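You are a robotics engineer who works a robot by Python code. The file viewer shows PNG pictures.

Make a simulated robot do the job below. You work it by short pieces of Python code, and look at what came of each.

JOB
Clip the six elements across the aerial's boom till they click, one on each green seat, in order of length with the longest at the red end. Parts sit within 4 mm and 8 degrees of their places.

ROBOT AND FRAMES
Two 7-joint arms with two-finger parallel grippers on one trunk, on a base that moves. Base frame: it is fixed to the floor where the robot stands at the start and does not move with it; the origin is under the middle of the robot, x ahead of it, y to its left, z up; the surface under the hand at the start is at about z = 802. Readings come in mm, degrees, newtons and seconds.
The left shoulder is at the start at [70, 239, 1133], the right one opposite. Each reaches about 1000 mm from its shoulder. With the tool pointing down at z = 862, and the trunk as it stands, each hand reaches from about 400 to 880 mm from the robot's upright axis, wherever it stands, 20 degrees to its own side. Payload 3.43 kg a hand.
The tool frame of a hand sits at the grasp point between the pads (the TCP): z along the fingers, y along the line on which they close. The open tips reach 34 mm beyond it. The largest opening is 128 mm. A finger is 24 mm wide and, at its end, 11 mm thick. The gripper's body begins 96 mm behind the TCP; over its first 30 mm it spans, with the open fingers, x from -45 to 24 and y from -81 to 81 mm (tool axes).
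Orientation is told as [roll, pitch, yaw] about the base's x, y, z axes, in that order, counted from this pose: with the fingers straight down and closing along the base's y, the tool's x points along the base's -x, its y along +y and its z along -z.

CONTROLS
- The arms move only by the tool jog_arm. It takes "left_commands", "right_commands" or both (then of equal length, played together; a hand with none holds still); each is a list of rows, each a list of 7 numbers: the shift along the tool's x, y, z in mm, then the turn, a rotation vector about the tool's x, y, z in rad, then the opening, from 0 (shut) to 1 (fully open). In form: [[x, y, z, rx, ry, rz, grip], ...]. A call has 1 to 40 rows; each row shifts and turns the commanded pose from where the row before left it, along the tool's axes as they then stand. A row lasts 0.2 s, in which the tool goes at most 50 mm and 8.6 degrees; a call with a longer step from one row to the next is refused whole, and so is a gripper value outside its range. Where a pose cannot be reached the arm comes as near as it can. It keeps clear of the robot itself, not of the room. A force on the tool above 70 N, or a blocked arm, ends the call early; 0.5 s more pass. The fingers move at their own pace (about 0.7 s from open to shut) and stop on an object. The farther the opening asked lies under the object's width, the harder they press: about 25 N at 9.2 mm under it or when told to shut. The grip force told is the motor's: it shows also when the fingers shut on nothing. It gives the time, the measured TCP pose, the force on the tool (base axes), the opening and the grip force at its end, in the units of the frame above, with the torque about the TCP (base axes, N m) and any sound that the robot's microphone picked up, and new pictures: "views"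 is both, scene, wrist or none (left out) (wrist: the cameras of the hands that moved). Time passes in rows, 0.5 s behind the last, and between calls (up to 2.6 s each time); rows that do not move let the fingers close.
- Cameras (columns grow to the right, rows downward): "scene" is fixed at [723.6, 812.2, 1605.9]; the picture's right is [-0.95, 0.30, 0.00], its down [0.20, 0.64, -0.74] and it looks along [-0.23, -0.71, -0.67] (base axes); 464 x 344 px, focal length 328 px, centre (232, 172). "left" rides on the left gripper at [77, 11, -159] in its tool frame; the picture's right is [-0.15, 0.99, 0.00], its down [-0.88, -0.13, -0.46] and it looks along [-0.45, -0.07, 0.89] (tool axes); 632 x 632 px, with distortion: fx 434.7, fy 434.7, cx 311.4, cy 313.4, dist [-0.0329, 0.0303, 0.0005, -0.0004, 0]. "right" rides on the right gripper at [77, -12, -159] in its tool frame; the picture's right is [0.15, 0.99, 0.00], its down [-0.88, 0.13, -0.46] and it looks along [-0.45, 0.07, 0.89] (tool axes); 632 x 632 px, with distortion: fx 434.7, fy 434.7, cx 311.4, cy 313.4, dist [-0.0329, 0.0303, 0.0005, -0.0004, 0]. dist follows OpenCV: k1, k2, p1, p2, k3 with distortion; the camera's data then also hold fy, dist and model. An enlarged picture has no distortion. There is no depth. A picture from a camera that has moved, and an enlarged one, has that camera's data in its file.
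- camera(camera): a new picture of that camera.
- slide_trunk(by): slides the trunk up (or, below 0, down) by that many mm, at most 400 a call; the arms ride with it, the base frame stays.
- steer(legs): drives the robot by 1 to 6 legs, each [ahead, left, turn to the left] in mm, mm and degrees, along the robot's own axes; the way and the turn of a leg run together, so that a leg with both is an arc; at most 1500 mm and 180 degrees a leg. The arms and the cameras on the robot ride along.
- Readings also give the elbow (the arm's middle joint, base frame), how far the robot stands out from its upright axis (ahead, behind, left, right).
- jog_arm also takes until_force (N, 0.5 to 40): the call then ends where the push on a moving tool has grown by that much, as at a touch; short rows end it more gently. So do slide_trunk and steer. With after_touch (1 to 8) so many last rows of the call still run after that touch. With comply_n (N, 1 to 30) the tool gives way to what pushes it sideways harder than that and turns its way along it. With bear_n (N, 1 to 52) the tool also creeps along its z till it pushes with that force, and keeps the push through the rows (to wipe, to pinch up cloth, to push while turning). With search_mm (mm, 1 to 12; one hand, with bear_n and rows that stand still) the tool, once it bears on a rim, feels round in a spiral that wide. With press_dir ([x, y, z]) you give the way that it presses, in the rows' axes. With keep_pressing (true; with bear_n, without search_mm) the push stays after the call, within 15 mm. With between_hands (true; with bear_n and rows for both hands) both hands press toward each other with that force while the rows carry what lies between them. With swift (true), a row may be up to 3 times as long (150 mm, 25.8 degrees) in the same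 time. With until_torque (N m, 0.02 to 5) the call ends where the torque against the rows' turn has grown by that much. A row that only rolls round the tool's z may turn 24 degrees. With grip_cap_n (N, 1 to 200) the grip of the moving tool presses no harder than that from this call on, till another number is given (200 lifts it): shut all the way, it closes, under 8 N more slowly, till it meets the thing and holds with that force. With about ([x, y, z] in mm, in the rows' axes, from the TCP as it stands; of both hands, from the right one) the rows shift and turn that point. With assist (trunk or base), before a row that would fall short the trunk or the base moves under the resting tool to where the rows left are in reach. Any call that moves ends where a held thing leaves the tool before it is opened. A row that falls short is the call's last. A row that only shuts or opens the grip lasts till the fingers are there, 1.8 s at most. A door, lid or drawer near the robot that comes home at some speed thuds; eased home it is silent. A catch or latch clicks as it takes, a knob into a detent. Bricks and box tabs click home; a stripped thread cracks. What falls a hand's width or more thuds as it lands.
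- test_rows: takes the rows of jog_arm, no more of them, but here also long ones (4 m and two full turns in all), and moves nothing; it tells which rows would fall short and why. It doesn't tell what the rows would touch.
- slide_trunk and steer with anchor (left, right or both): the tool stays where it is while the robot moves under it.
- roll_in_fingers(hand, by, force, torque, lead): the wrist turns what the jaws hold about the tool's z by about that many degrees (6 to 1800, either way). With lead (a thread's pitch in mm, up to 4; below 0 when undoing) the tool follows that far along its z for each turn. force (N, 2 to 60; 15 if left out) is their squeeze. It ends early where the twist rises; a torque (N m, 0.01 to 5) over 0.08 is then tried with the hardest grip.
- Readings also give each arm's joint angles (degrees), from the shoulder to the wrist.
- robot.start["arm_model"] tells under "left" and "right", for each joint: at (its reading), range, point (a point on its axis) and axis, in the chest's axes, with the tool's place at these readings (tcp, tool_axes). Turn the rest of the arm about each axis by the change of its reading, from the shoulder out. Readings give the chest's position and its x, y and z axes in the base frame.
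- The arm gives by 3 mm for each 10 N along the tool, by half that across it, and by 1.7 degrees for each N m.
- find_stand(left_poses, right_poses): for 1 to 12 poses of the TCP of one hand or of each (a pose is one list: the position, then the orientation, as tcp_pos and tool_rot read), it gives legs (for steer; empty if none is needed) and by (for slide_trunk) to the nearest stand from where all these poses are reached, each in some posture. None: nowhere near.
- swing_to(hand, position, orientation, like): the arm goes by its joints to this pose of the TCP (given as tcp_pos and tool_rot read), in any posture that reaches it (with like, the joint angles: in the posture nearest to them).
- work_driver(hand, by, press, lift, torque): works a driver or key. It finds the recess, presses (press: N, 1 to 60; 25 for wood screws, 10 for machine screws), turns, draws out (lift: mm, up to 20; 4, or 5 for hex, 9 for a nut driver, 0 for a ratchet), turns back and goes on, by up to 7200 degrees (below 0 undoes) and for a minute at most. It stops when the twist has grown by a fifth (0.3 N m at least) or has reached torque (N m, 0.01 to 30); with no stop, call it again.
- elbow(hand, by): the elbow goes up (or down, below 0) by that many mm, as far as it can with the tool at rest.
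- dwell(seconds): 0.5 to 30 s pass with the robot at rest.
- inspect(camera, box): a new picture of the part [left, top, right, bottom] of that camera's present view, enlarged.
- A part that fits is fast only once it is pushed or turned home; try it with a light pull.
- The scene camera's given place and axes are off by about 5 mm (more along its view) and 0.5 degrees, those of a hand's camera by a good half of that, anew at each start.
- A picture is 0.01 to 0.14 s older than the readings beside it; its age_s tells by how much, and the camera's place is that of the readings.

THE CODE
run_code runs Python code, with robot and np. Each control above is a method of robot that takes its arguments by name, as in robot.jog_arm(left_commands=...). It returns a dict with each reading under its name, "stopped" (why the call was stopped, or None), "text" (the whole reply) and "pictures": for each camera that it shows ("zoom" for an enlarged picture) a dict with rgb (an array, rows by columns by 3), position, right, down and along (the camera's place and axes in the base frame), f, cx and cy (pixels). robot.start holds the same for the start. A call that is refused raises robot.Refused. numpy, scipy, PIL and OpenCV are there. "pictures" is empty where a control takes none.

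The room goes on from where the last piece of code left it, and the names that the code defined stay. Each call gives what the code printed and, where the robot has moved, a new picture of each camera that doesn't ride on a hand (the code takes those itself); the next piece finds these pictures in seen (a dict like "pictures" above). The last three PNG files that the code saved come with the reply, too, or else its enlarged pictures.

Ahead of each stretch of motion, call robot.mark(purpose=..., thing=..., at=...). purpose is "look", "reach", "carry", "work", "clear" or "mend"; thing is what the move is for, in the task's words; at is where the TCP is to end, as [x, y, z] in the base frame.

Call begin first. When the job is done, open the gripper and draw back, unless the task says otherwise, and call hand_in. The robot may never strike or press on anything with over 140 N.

Request:
begin()

```text
The code runs in /workdir/runs/start0.
clock: 0.0
left_tcp_pos: [578.5, 82.4, 1104.7]
left_tool_rot: [0.1, 0.1, 0.0]
left_force: [-0.2, 0.8, 0.7]
left_wrist_torque: [-0.02, -0.02, 0.01]
left_opening: 128.0
left_finger_force: 0.1
left_joint angles: [102.1, 23.5, -74.0, 95.4, -76.5, 109.2, -104.2]
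left_elbow: [467.3, 382.1, 1226.7]
right_tcp_pos: [429.5, -296.7, 1080.1]
right_tool_rot: [-0.1, 0.1, 0.1]
right_force: [-0.6, -1.2, 0.1]
right_wrist_torque: [0.02, 0.02, -0.04]
right_opening: 128.0
right_finger_force: 0.0
right_joint angles: [93.2, 56.4, -58.6, 127.6, -66.4, 115.1, -103.0]
right_elbow: [331.0, -580.7, 1162.9]
trunk travel left (down, up): [-613.0, 327.0]
robot x, y, heading: [1.0, 0.4, 0.0]
stands out: [626.0, 299.0, 457.0, 661.0]
chest position: [4.3, -1.2, 1131.0]
chest axes: [[1.0, 0.0, -0.004], [0.0, 1.0, 0.0009], [0.004, -0.0009, 1.0]]
at 0 s; pictures: scene
```

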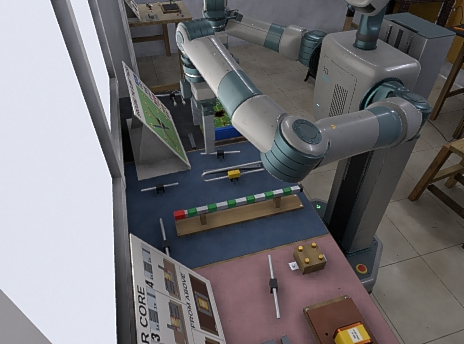

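```python
from PIL import Image
import json
print(robot.start.keys())
def save(p,name,scale=1):
    im=Image.fromarray(np.asarray(p['rgb']).astype(np.uint8))
    if scale!=1: im=im.resize((int(im.width*scale),int(im.height*scale)),Image.LANCZOS)
    im.save(name)
L0=robot.camera(camera='left')['pictures']['left']
R0=robot.camera(camera='right')['pictures']['right']
z=robot.inspect(camera='scene',box=[120,120,340,285])
print(z['text'])
Z0=z['pictures']['zoom']
save(L0,'L0.png');save(R0,'R0.png');save(Z0,'Z0.png')
for p in (L0,R0,Z0): print({k:v for k,v in p.items() if k!='rgb'}, p['rgb'].shape)
print(robot.start['arm_model'])
```

```text
dict_keys(['stopped', 'text', 'clock', 'left_tcp_pos', 'left_tool_rot', 'left_force', 'left_wrist_torque', 'left_opening', 'left_finger_force', 'left_joint angles', 'left_elbow', 'right_tcp_pos', 'right_tool_rot', 'right_force', 'right_wrist_torque', 'right_opening', 'right_finger_force', 'right_joint angles', 'right_elbow', 'trunk travel left (down, up)', 'robot x, y, heading', 'stands out', 'chest position', 'chest axes', 'pictures', 'arm_model'])
2.09 times; it has an f, cx and cy of its own
{'position': array([ 500.3,   93.6, 1264.8]), 'right': array([1.465e-01, 9.892e-01, 2.000e-04]), 'down': array([ 0.8804, -0.1305,  0.4558]), 'along': array([ 0.451 , -0.0666, -0.8901]), 'f': 434.7, 'cx': 311.4, 'cy': 313.4, 'fy': 434.7, 'dist': array([-0.0329,  0.0303,  0.0005, -0.0004,  0.    ]), 'model': 'radial', 'age_s': 0.035} (632, 632, 3)
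{'position': array([ 351.5, -309.5, 1239. ]), 'right': array([-0.1469,  0.9891,  0.0011]), 'down': array([0.8812, 0.1302, 0.4544]), 'along': array([ 0.4494,  0.0678, -0.8907]), 'f': 434.7, 'cx': 311.4, 'cy': 313.4, 'fy': 434.7, 'dist': array([-0.0329,  0.0303,  0.0005, -0.0004,  0.    ]), 'model': 'radial', 'age_s': 0.047} (632, 632, 3)
{'position': array([ 723.6,  812.2, 1605.9]), 'right': array([-0.9528,  0.3035,  0.    ]), 'down': array([ 0.2036,  0.6392, -0.7416]), 'along': array([-0.2251, -0.7066, -0.6709]), 'f': 684.3, 'cx': 236.2, 'cy': 108.4, 'age_s': 0.036} (344, 464, 3)
{'left': {'at': [102.06, 23.46, -74.0, 95.42, -76.46, 109.22, -104.15], 'range': [[-66.0, 170.0], [-23.0, 147.0], [-147.0, 147.0], [2.0, 144.0], [-164.0, 164.0], [-115.0, 115.0], [-172.0, 172.0]], 'point': [[65.4, 164.4, 0.5], [65.4, 240.5, 0.4], [180.6, 291.7, 25.4], [459.7, 382.4, 95.3], [514.5, 294.0, 138.5], [567.0, 84.6, 214.4], [567.4, 84.5, 159.4]], 'axis': [[0.0, -1.0, 0.0009], [-0.2128, 0.0009, 0.9771], [-0.8963, -0.3983, -0.1948], [0.3118, -0.2537, -0.9157], [-0.2292, 0.9152, -0.3316], [0.9695, 0.2452, 0.0065], [-0.0069, 0.0009, 1.0]], 'slides': [False, False, False, False, False, False, False], 'tcp': [568.6, 84.4, -21.6], 'tool_axes': [[-1.0, -0.0007, -0.0069], [-0.0007, 1.0, -0.0009], [0.0069, -0.0009, -1.0]]}, 'right': {'at': [93.19, 56.38, -58.61, 127.57, -66.36, 115.11, -103.0], 'range': [[-66.0, 170.0], [-23.0, 147.0], [-147.0, 147.0], [2.0, 144.0], [-164.0, 164.0], [-115.0, 115.0], [-172.0, 172.0]], 'point': [[65.4, -162.2, 0.8], [65.4, -238.4, 0.9], [136.5, -345.4, 5.2], [324.4, -579.6, 33.7], [373.8, -496.7, 91.5], [419.7, -294.6, 188.7], [420.1, -294.7, 133.7]], 'axis': [[0.0, -1.0, 0.0009], [0.0597, -0.0009, -0.9982], [0.5528, -0.8327, 0.0338], [-0.4839, -0.2877, 0.8265], [0.2007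, 0.8828, 0.4248], [-0.9744, 0.2249, -0.0071], [0.007, -0.0011, -1.0]], 'slides': [False, False, False, False, False, False, False], 'tcp': [421.4, -294.9, -47.3], 'tool_axes': [[-1.0, -0.0001, -0.007], [-0.0001, 1.0, -0.0011], [0.007, -0.0011, -1.0]]}}
at 0 s; pictures: L0.png, R0.png, Z0.png
```

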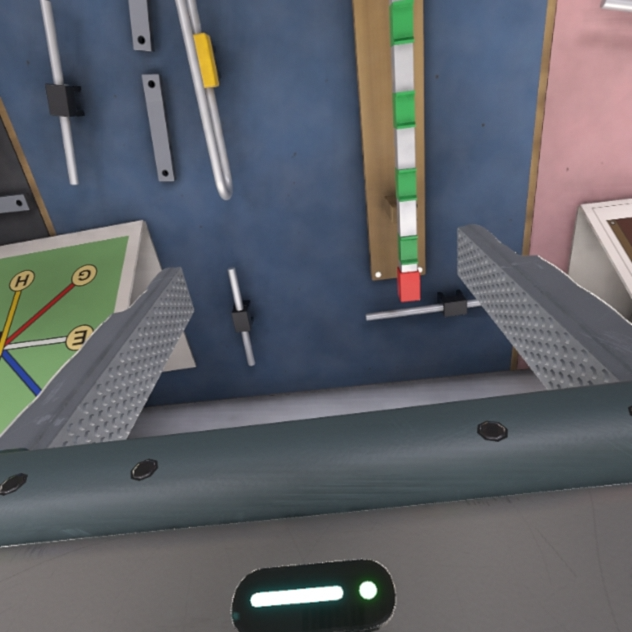

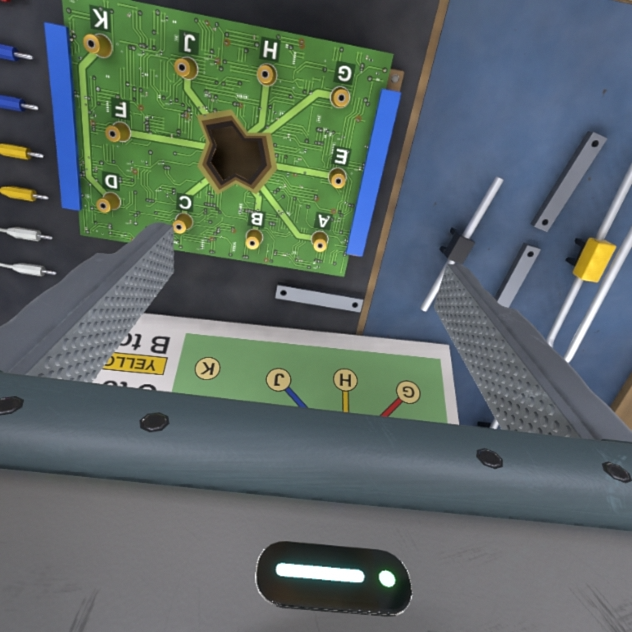

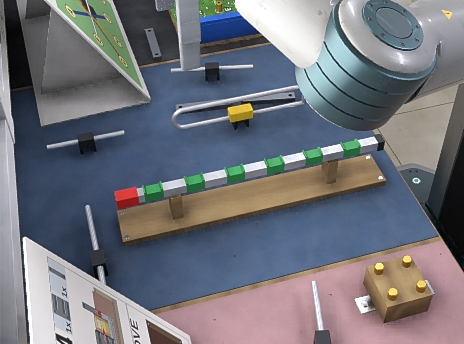

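```python
S0=robot.camera(camera='scene')['pictures']['scene']
save(S0,'S0.png',3)
def zoom(cam,box,name=None,scale=2):
    p=robot.inspect(camera=cam,box=list(box))['pictures']['zoom']
    if name: save(p,name,scale)
    return p
Za=zoom('scene',[200,215,374,344],'Za.png')
Zb=zoom('scene',[120,70,280,190],'Zb.png')
```

```text
at 0 s; pictures: S0.png, Za.png, Zb.png
```

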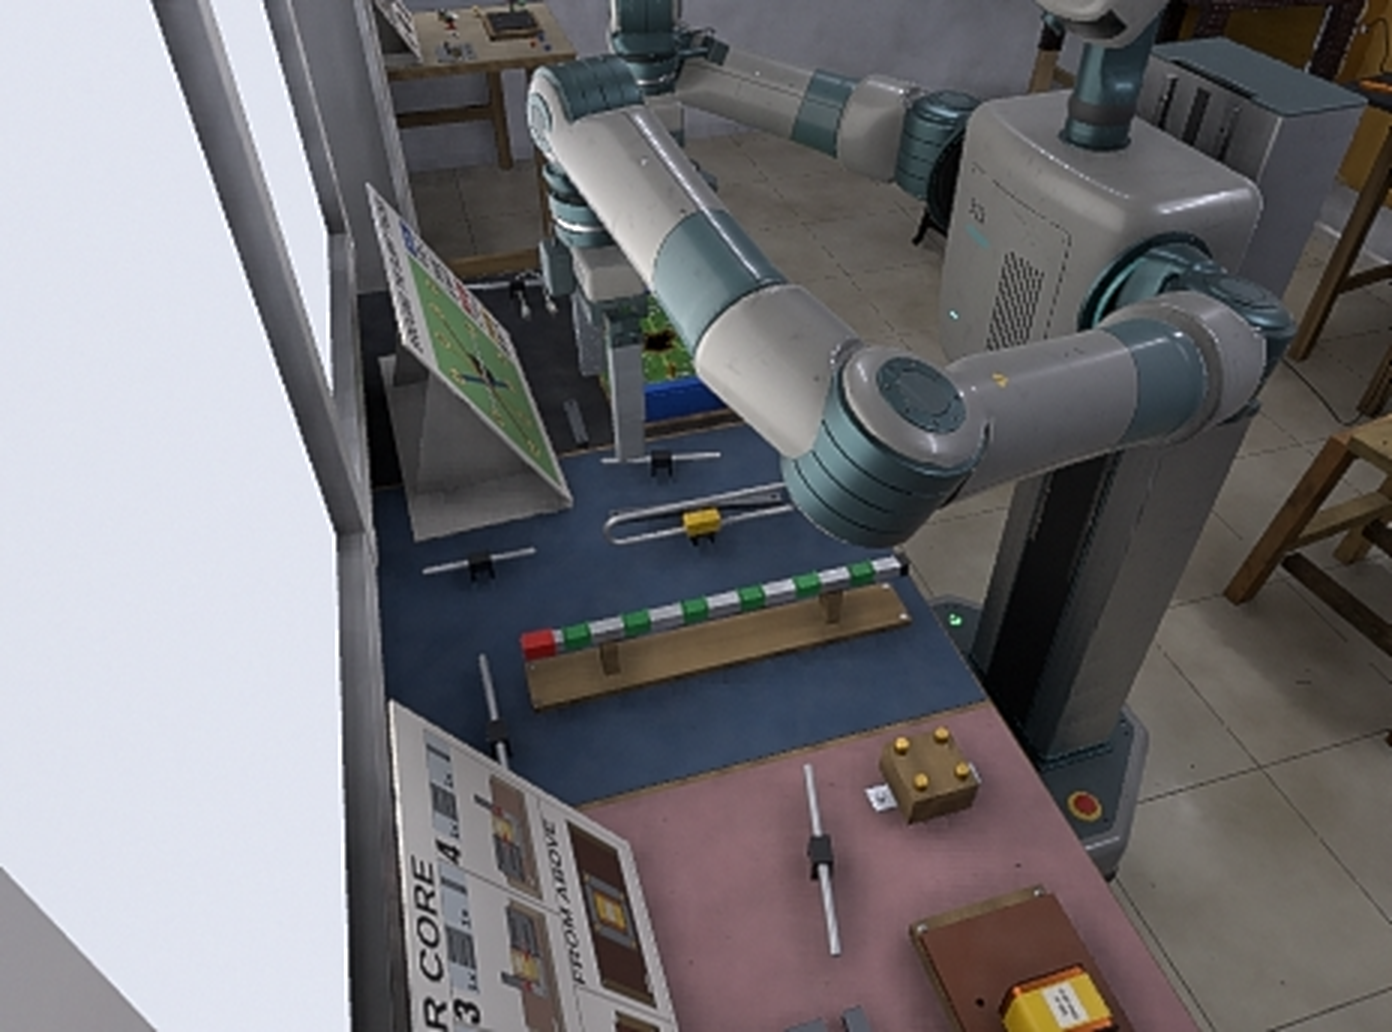

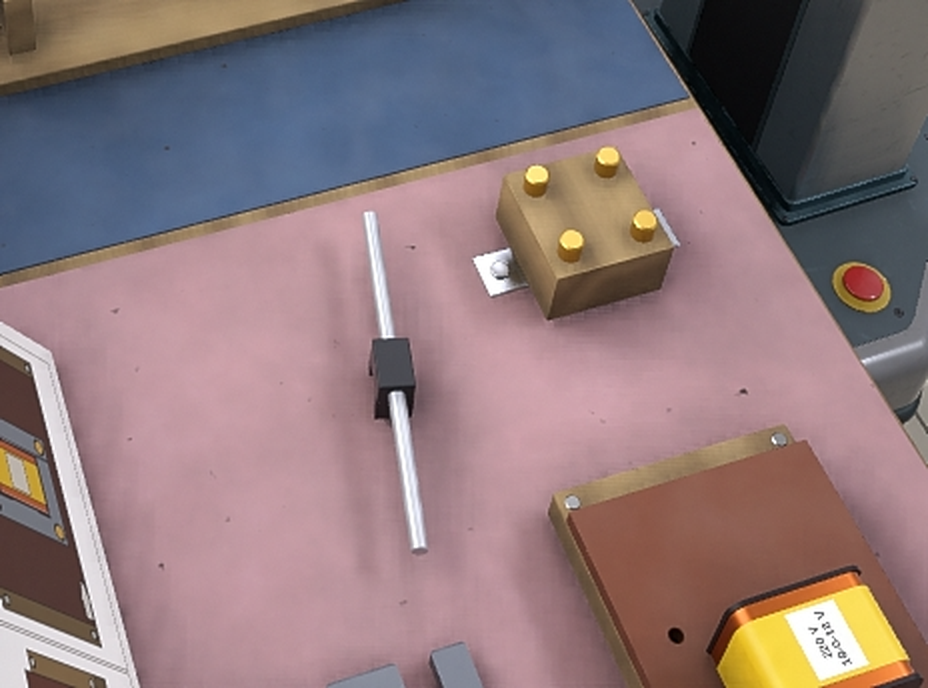

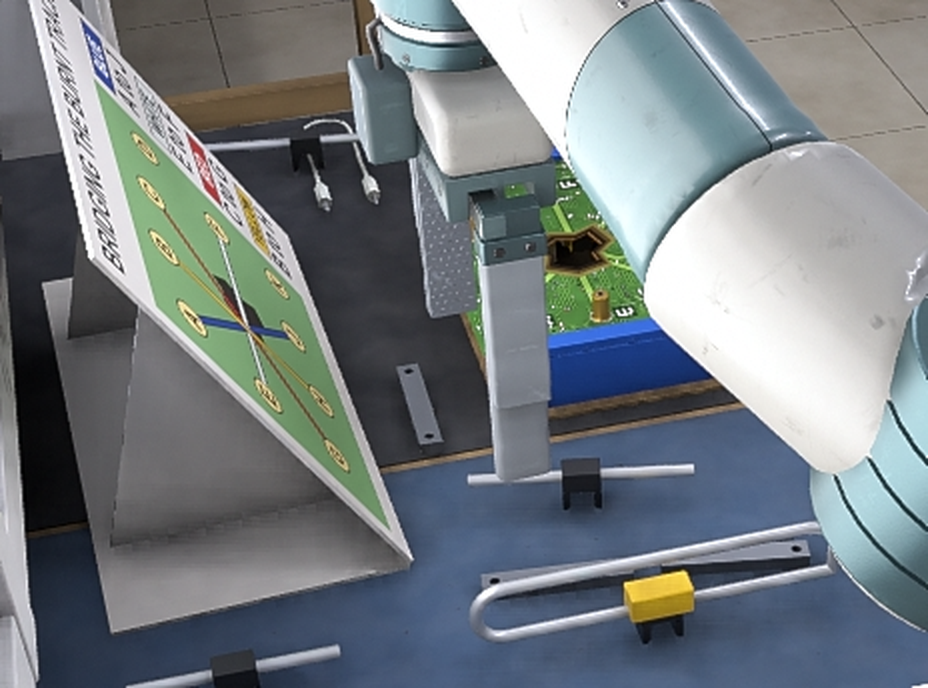

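```python
Zf=zoom('scene',[140,72,218,130],'Zf.png')
Zc=zoom('scene',[190,140,268,198],'Zc.png')
Zd=zoom('scene',[130,170,208,228],'Zd.png')
```

```text
at 0 s; pictures: Zf.png, Zc.png, Zd.png
```

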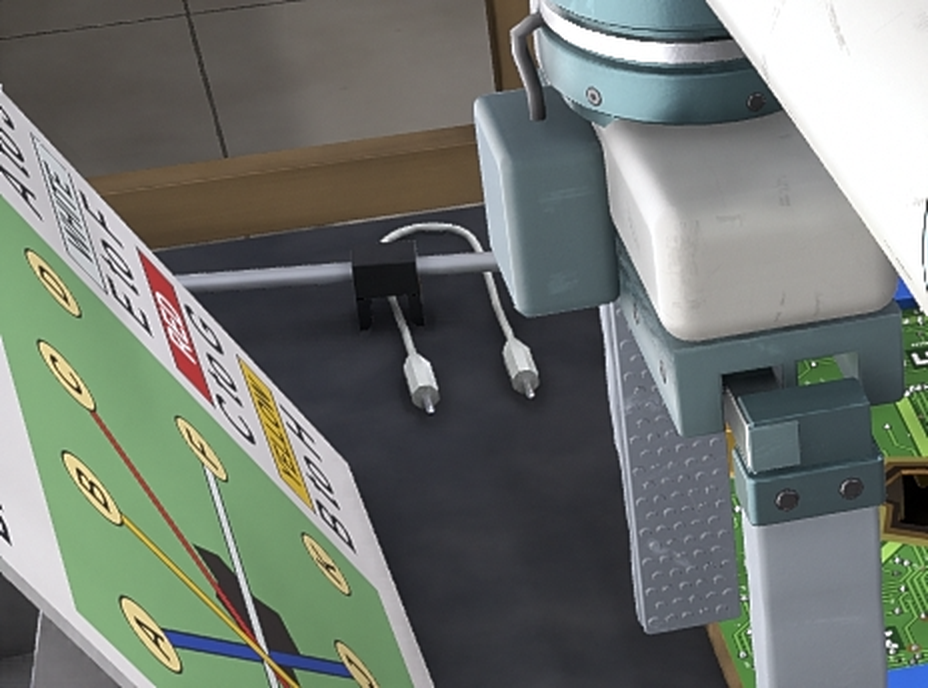

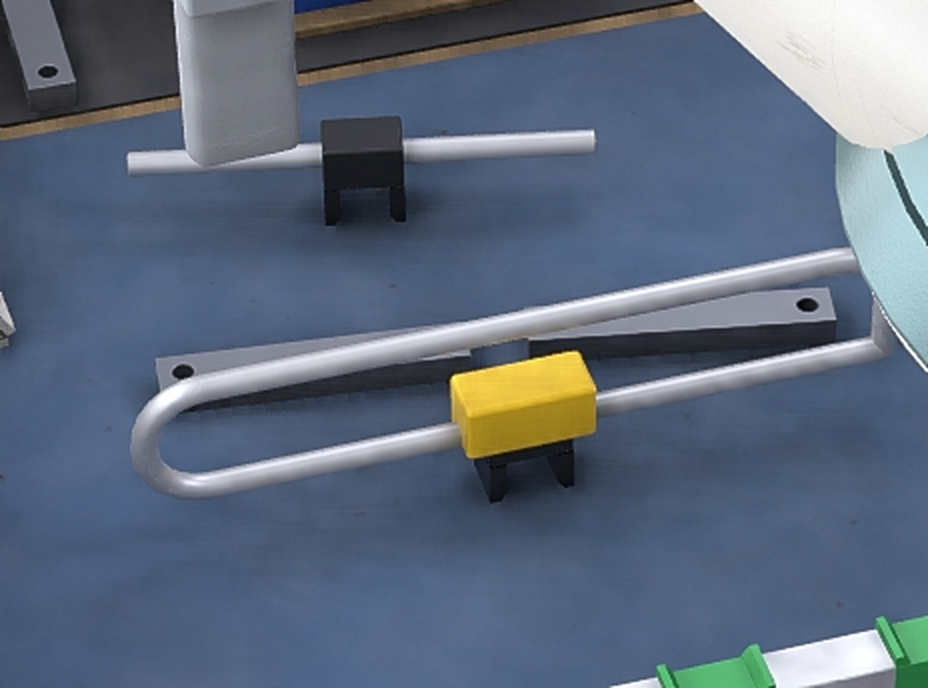

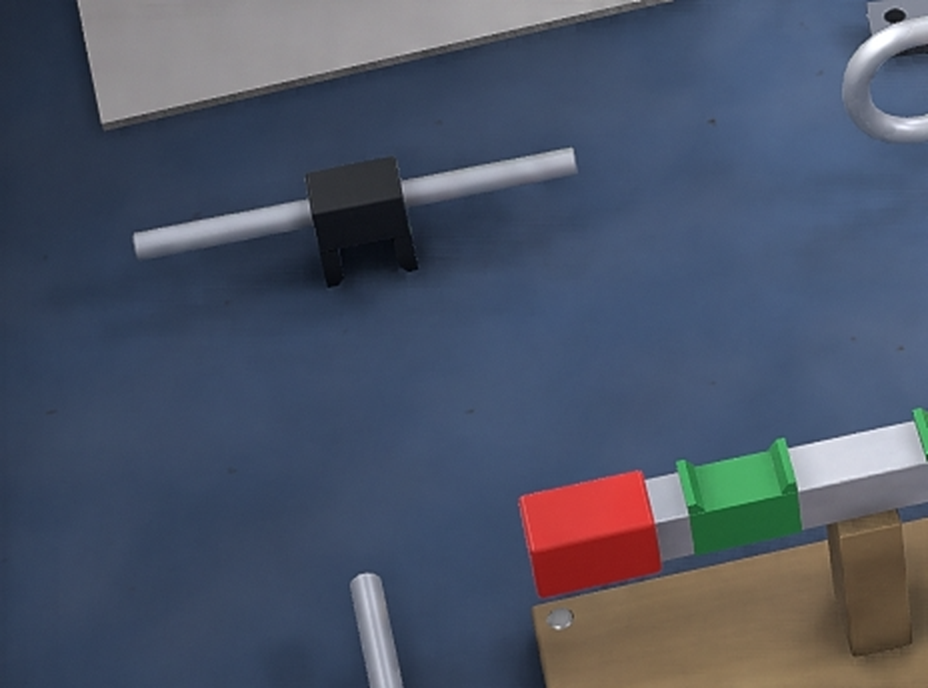

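```python
import cv2
from scipy.spatial.transform import Rotation as Rot
def ray(p,u,v):
    if 'dist' in p and p['dist'] is not None:
        K=np.array([[p['f'],0,p['cx']],[0,p.get('fy',p['f']),p['cy']],[0,0,1.]])
        x,y=cv2.undistortPoints(np.array([[[u,v]]],float),K,np.array(p['dist'],float))[0,0]
    else:
        x=(u-p['cx'])/p['f'];y=(v-p['cy'])/p['f']
    d=np.array(p['along'])+x*np.array(p['right'])+y*np.array(p['down'])
    return np.array(p['position'],float),d/np.linalg.norm(d)
def sc(u,s): return (u+0.5)/s-0.5
def onz(p,u,v,z,s=1):
    o,d=ray(p,sc(u,s),sc(v,s)); return o+d*(z-o[2])/d[2]
def tri(obs):
    A=np.zeros((3,3));b=np.zeros(3);rs=[]
    for ob in obs:
        p,u,v=ob[:3]; s=ob[3] if len(ob)>3 else 1
        o,d=ray(p,sc(u,s),sc(v,s));M=np.eye(3)-np.outer(d,d);A+=M;b+=M@o;rs.append((o,M))
    X=np.linalg.solve(A,b)
    return X.round(1),[round(float(np.linalg.norm(M@(X-o))),1) for o,M in rs]
def proj(p,X):
    X=np.atleast_2d(X)-np.array(p['position'])
    z=X@np.array(p['along']);x=X@np.array(p['right'])/z;y=X@np.array(p['down'])/z
    if 'dist' in p and p['dist'] is not None:
        k1,k2,p1,p2,k3=p['dist'];r2=x*x+y*y;c=1+k1*r2+k2*r2*r2+k3*r2**3
        x,y=x*c+2*p1*x*y+p2*(r2+2*x*x),y*c+p1*(r2+2*y*y)+2*p2*x*y
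    return np.stack([p['cx']+p['f']*x,p['cy']+p.get('fy',p['f'])*y],1)
np.set_printoptions(suppress=True,precision=2,linewidth=150)
La=zoom('left',[20,0,260,240],'La.png',1.5)
Lb=zoom('left',[340,180,500,340],'Lb.png',1.5)
Ra=zoom('right',[400,150,632,382],'Ra.png',1.5)
```

```text
at 0 s; pictures: La.png, Lb.png, Ra.png
```

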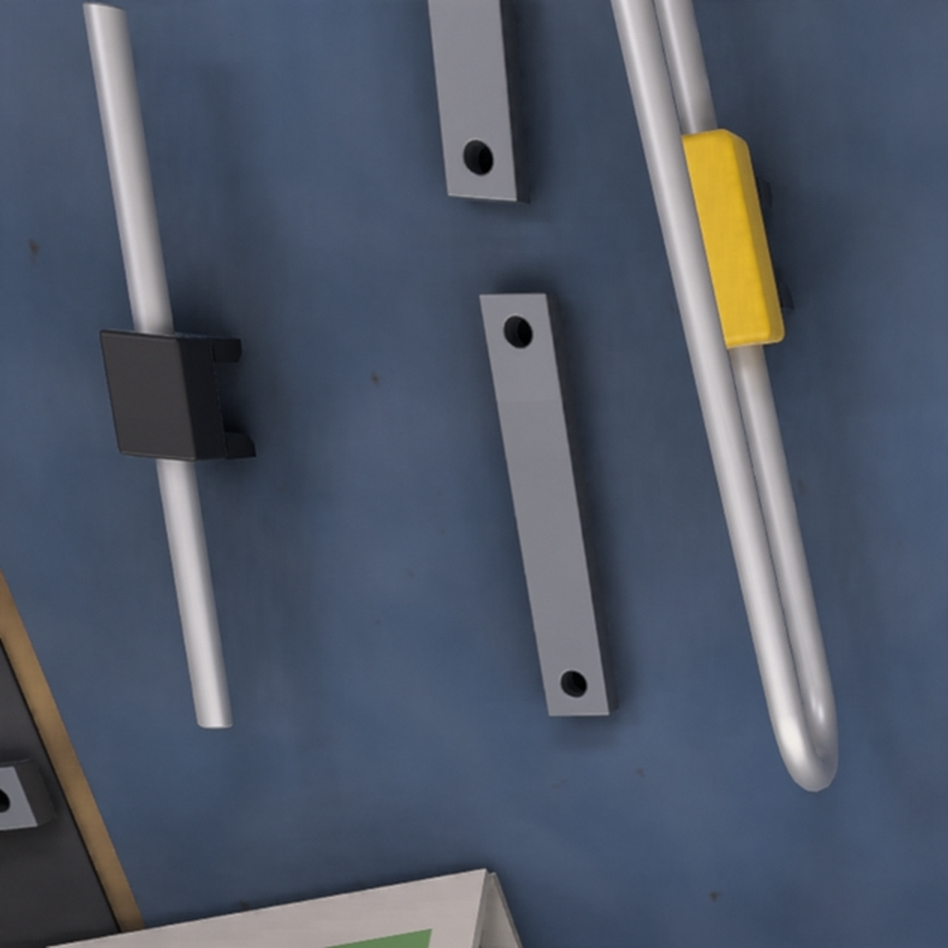

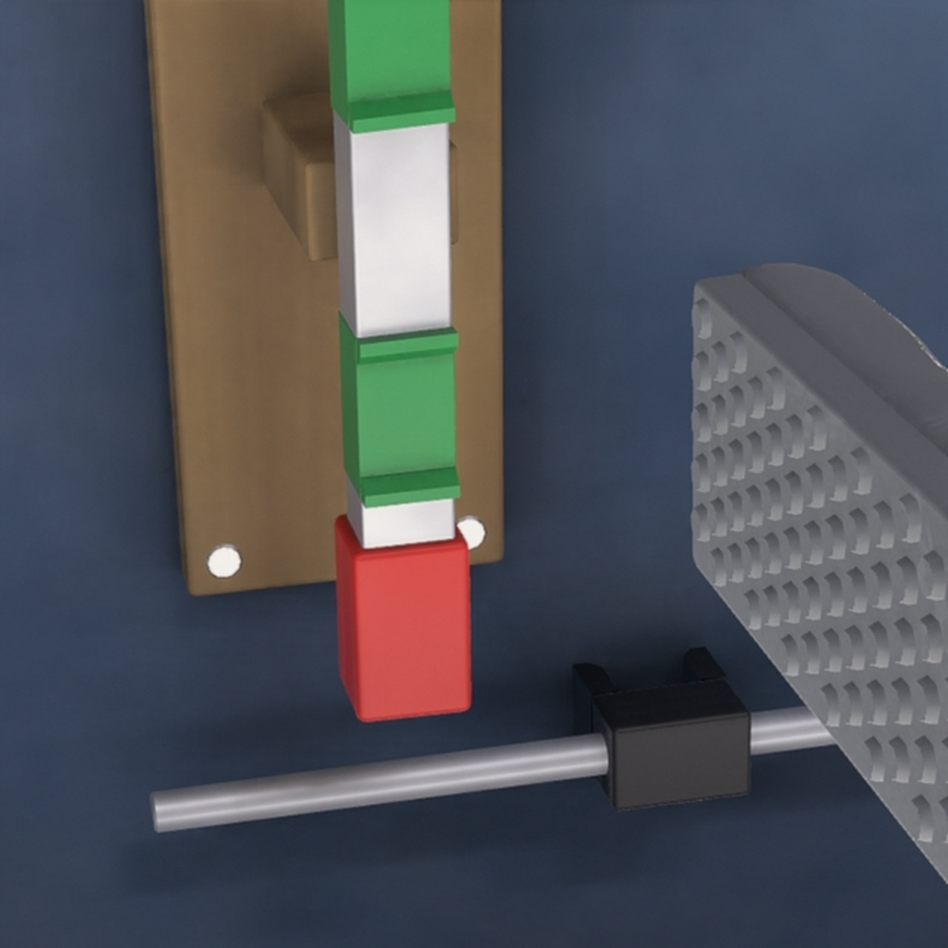

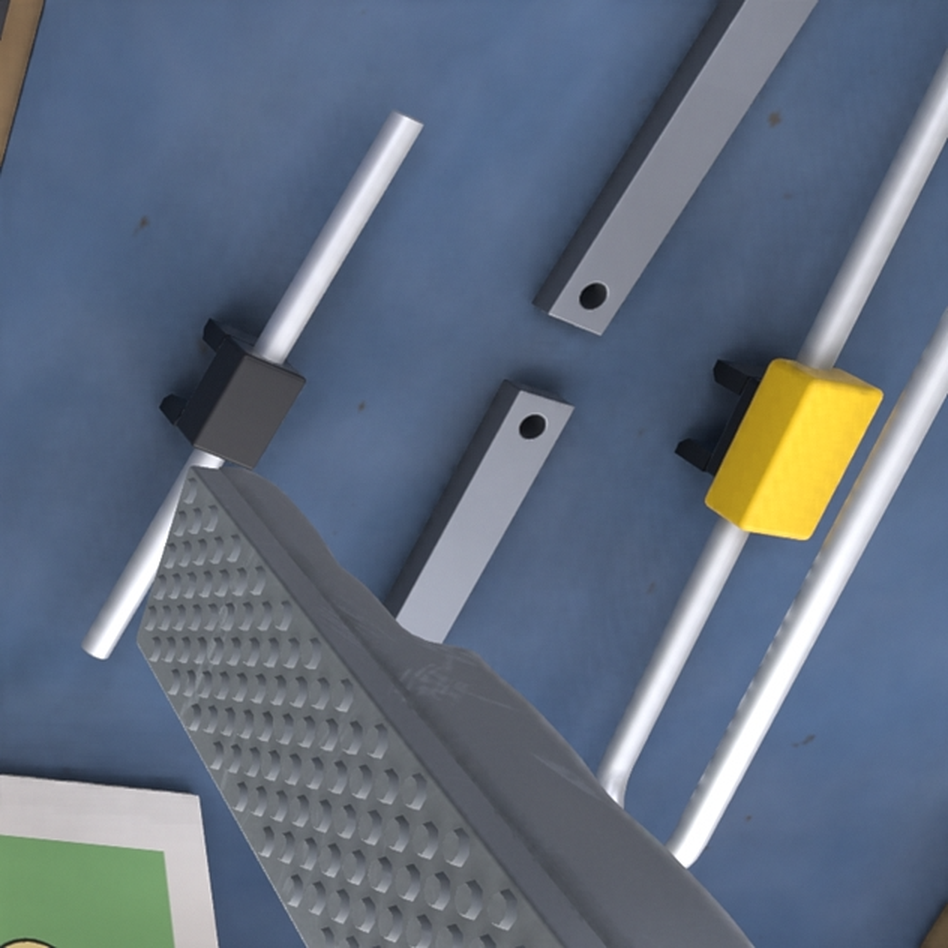

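```python
print('A near end',tri([(La,103,8,1.5),(Ra,407,119,1.5),(Zc,594,140,2)]), tri([(La,103,8,1.5),(Ra,407,119,1.5)]))
print('A far end',tri([(La,215,724,1.5),(Ra,95,651,1.5),(Zc,128,165,2)]), tri([(La,215,724,1.5),(Ra,95,651,1.5)]))
print('A top corners')
print(tri([(La,101,331,1.5),(Ra,247,355,1.5),(Zc,400,117,2)]))
print(tri([(La,178,336,1.5),(Ra,305,378,1.5),(Zc,402,148,2)]))
print(tri([(La,196,459,1.5),(Ra,252,468,1.5),(Zc,322,152,2)]))
print(tri([(La,120,456,1.5),(Ra,194,446,1.5),(Zc,321,120,2)]))
print('A foot',tri([(La,241,361,1.5),(Zc,392,221,2)]),tri([(La,256,456,1.5),(Zc,326,225,2)]))
print('holes',tri([(La,478,157,1.5),(Ra,594,296,1.5)]),tri([(La,517,332,1.5),(Ra,533,427,1.5)]),tri([(La,573,684,1.5),(Zc,183,372,2)]))
print('specks',tri([(La,376,379,1.5),(Ra,361,407,1.5),(Zc,392,286,2)]),tri([(La,34,247,1.5),(Ra,143,222,1.5)]))
print('yellow top',tri([(La,768,342,1.5),(Ra,809,540,1.5),(Zc,463,418,2)]),tri([(La,728,131,1.5),(Ra,882,391,1.5),(Zc,595,391,2)]))
print('loop far end',tri([(La,815,789,1.5),(Zc,132,443,2)]))
print('red corners',tri([(Lb,359,720,1.5),(Zd,521,496,2)]),tri([(Lb,469,711,1.5),(Zd,531,545,2)]),tri([(Lb,467,541,1.5),(Zd,655,519,2)]),tri([(Lb,356,549,1.5),(Zd,641,471,2)]))
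print('C end',tri([(Lb,156,812,1.5),(Zd,365,578,2)]))
Lc=zoom('left',[180,255,300,375],'Lc.png',1.5)
Ld=zoom('left',[310,0,510,200],'Ld.png',1.5)
Ze=zoom('scene',[230,170,310,229],'Ze.png')
```

```text
A near end (array([ 396.4, -121. ,  815.5]), [2.1, 0.4, 2.1]) (array([ 397.4, -121. ,  814. ]), [0.9, 0.9])
A far end (array([ 543.4, -156.3,  814.8]), [2.9, 0.8, 2.3]) (array([ 545. , -156.6,  813.3]), [1.7, 1.7])
A top corners
(array([ 455.4, -143.7,  822.5]), [2.4, 0.4, 2.2])
(array([ 459.1, -127.4,  822.3]), [2.4, 0.7, 2.0])
(array([ 484.1, -133.3,  822.3]), [2.6, 0.9, 1.9])
(array([ 480.4, -149.9,  822.7]), [3.0, 0.7, 2.3])
A foot (array([ 464.3, -125.3,  796.5]), [2.4, 2.4]) (array([ 485.2, -129.5,  796.9]), [2.3, 2.3])
holes (array([433.8, -53.3, 800.5]), [1.1, 1.1]) (array([469.5, -55.5, 800.5]), [1.2, 1.2]) (array([549. , -63.8, 807. ]), [2.3, 2.3])
specks (array([472.4, -97.1, 792.4]), [2.6, 0.7, 2.3]) (array([ 434.3, -168.5,  790.8]), [1.2, 1.2])
yellow top (array([480.3,   8.7, 830. ]), [2.6, 1.4, 1.5]) (array([440. ,   9.4, 829.7]), [2.5, 1.0, 2.1])
loop far end (array([578.1,  -0.1, 842.1]), [2.2, 2.2])
red corners (array([695.2, 155.2, 875.9]), [2.0, 2.0]) (array([695.6, 173.2, 877.5]), [1.8, 1.8]) (array([665.1, 174. , 877.1]), [1.7, 1.7]) (array([664.9, 156.2, 875.3]), [1.5, 1.5])
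C end (array([736.3, 123.2, 822.9]), [1.9, 1.9])
at 0 s; pictures: Lc.png, Ld.png, Ze.png
```

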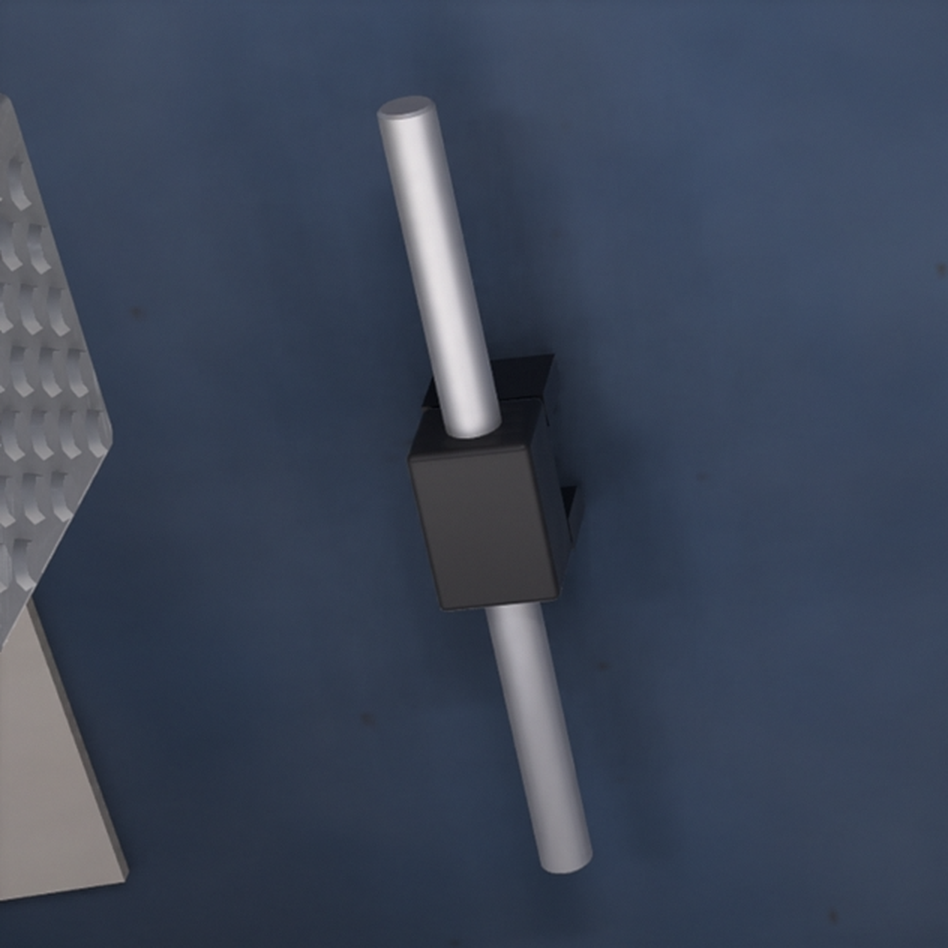

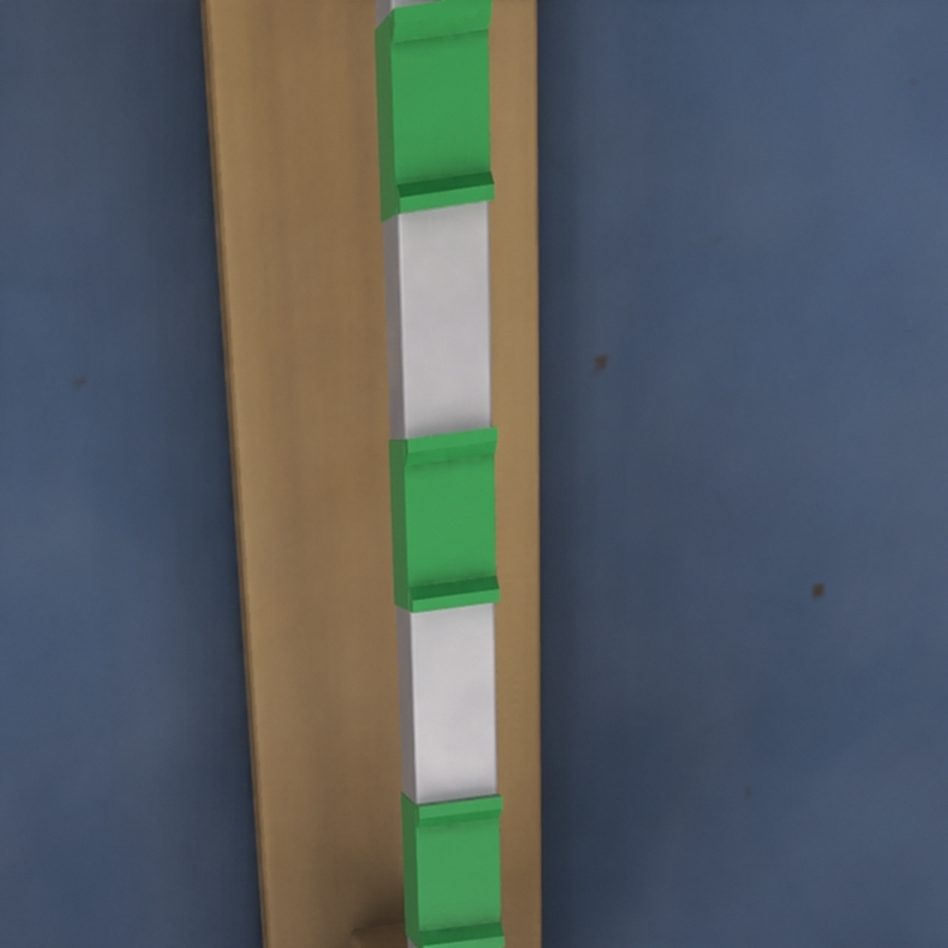

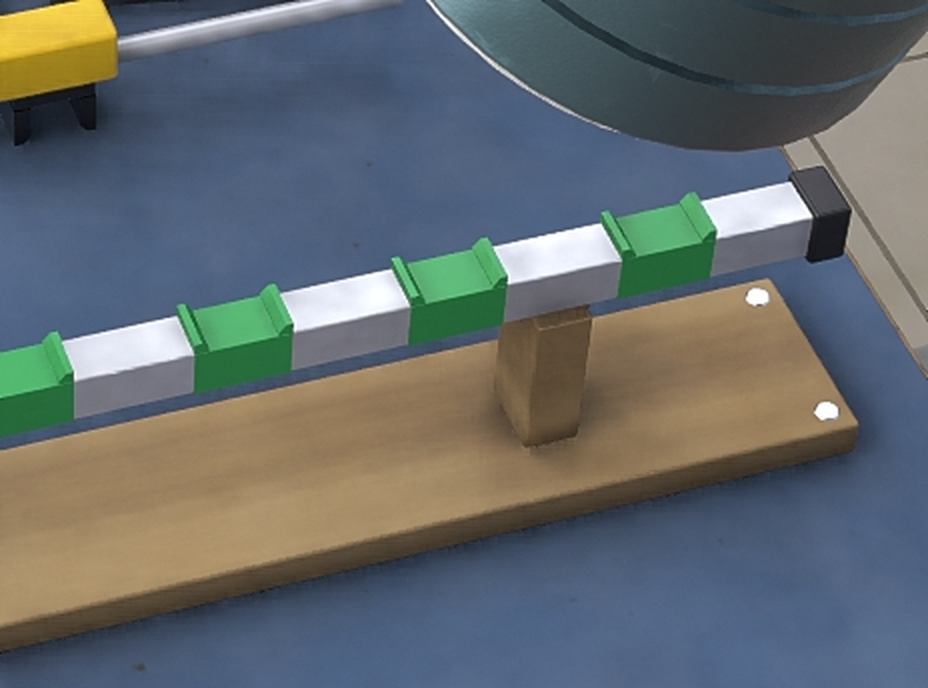

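```python
print('B',tri([(Lc,406,107,1.5),(Zd,576,160,2)]),tri([(Lc,567,862,1.5),(Zd,135,246,2)]))
for z in (815,825):
    a,b=onz(Za,369,214,z,2),onz(Za,420,549,z,2);print('E',a,b,np.linalg.norm(a-b),(a+b)/2)
    a,b=onz(Zd,576,160,z,2),onz(Zd,135,246,z,2);print('B',a,b,np.linalg.norm(a-b),(a+b)/2)
    a,b=onz(Zc,594,140,z,2),onz(Zc,128,165,z,2);print('A',a,b,np.linalg.norm(a-b),(a+b)/2)
    a,b=onz(Lb,156,812,z,1.5),onz(Lb,682,761,z+7,1.5);print('C',a,b,2*np.linalg.norm((a-b)[:2]))
    a,b,c=onz(Zf,178,283,z,2),onz(Zf,384,252,z+7,2),onz(Zf,494,262,z,2);print('F',a,b,c,2*np.linalg.norm((a-b)[:2]))
print(robot.find_stand(left_poses=[[737,215,850,0,0,90],[737,215,950,0,0,90],[645,167,900,0,0,90],[360,190,900,0,0,90]])['text'])
Zg=zoom('scene',[130,205,208,263],'Zg.png')
Rb=zoom('right',[0,150,250,400],'Rb.png',1.5)
Zh=zoom('scene',[150,84,189,113],'Zh.png')
```

```text
B (array([655.3, -16.5, 821.2]), [2.6, 2.6]) (array([780.5, -20.3, 821.4]), [2.6, 2.6])
E [464.46 341.84 815.  ] [510.07 512.25 815.  ] 176.41102517805882 [487.27 427.05 815.  ]
B [652.78 -20.86 815.  ] [779.09 -24.19 815.  ] 126.3502773903224 [715.94 -22.53 815.  ]
A [ 393.87 -122.33  815.  ] [ 541.19 -155.72  815.  ] 151.05294551559373 [ 467.53 -139.03  815.  ]
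C [742.45 122.94 815.  ] [742.5  224.38 822.  ] 202.89016232890282
F [ 646.83 -656.64  815.  ] [ 563.84 -643.64  822.  ] [ 520.84 -634.65  815.  ] 168.00979429393732
E [467.73 347.79 825.  ] [512.77 516.05 825.  ] 174.18051531362516 [490.25 431.92 825.  ]
B [653.68 -10.33 825.  ] [778.39 -13.62 825.  ] 124.75272678480563 [716.03 -11.97 825.  ]
A [ 398.04 -110.51  825.  ] [ 543.49 -143.48  825.  ] 149.14305873451394 [ 470.77 -127.    825.  ]
C [737.06 122.28 825.  ] [737.03 221.43 832.  ] 198.2875448903906
F [ 647.8  -638.07  825.  ] [ 565.88 -625.07  832.  ] [ 523.4  -616.36  825.  ] 165.9010873086728
legs: [[150.0, 150.0, 0.0]]
by: 200.0
at 0 s; pictures: scene, Zg.png, Rb.png, Zh.png
```

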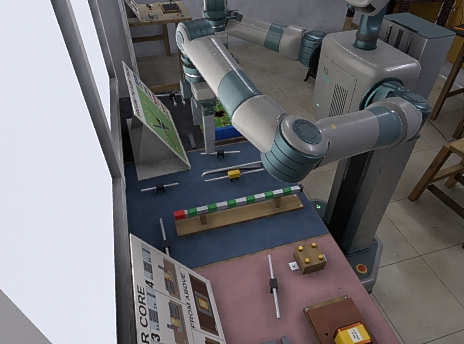

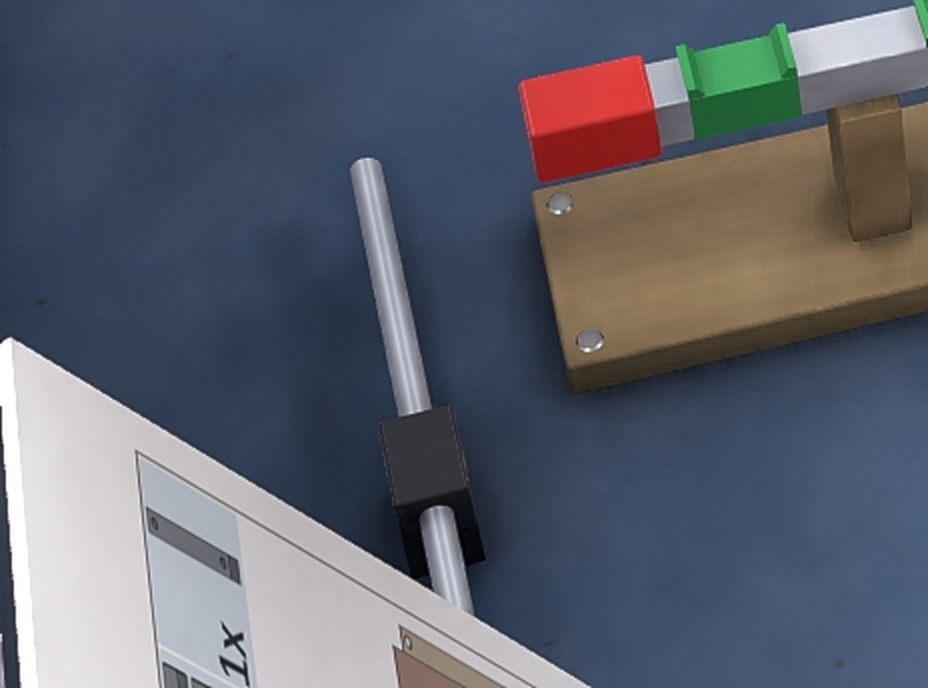

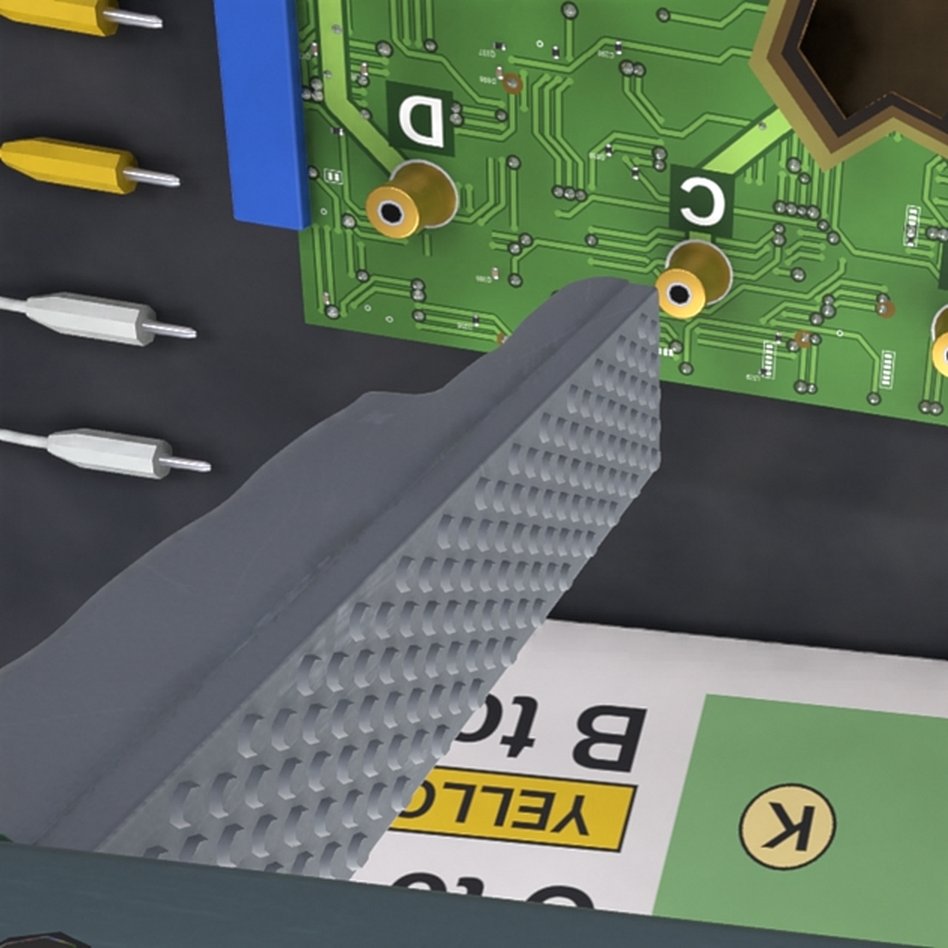

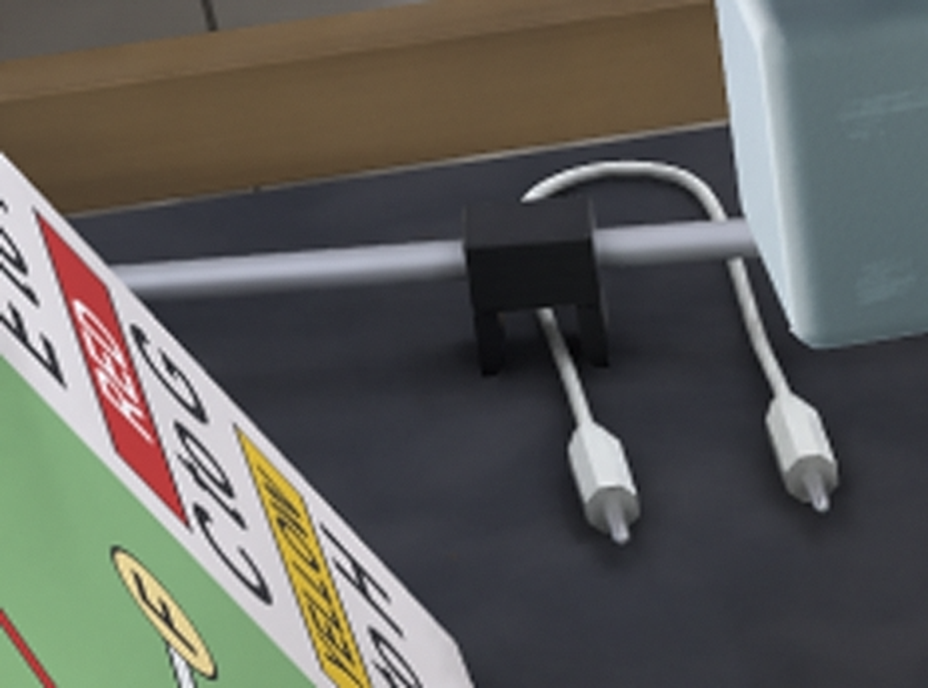

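```python
Zi=zoom('scene',[60,50,240,184],'Zi.png')
Zj=zoom('scene',[80,210,260,344],'Zj.png')
Le=zoom('left',[400,170,632,402],'Le.png',1.5)
```

```text
at 0 s; pictures: Zi.png, Zj.png, Le.png
```

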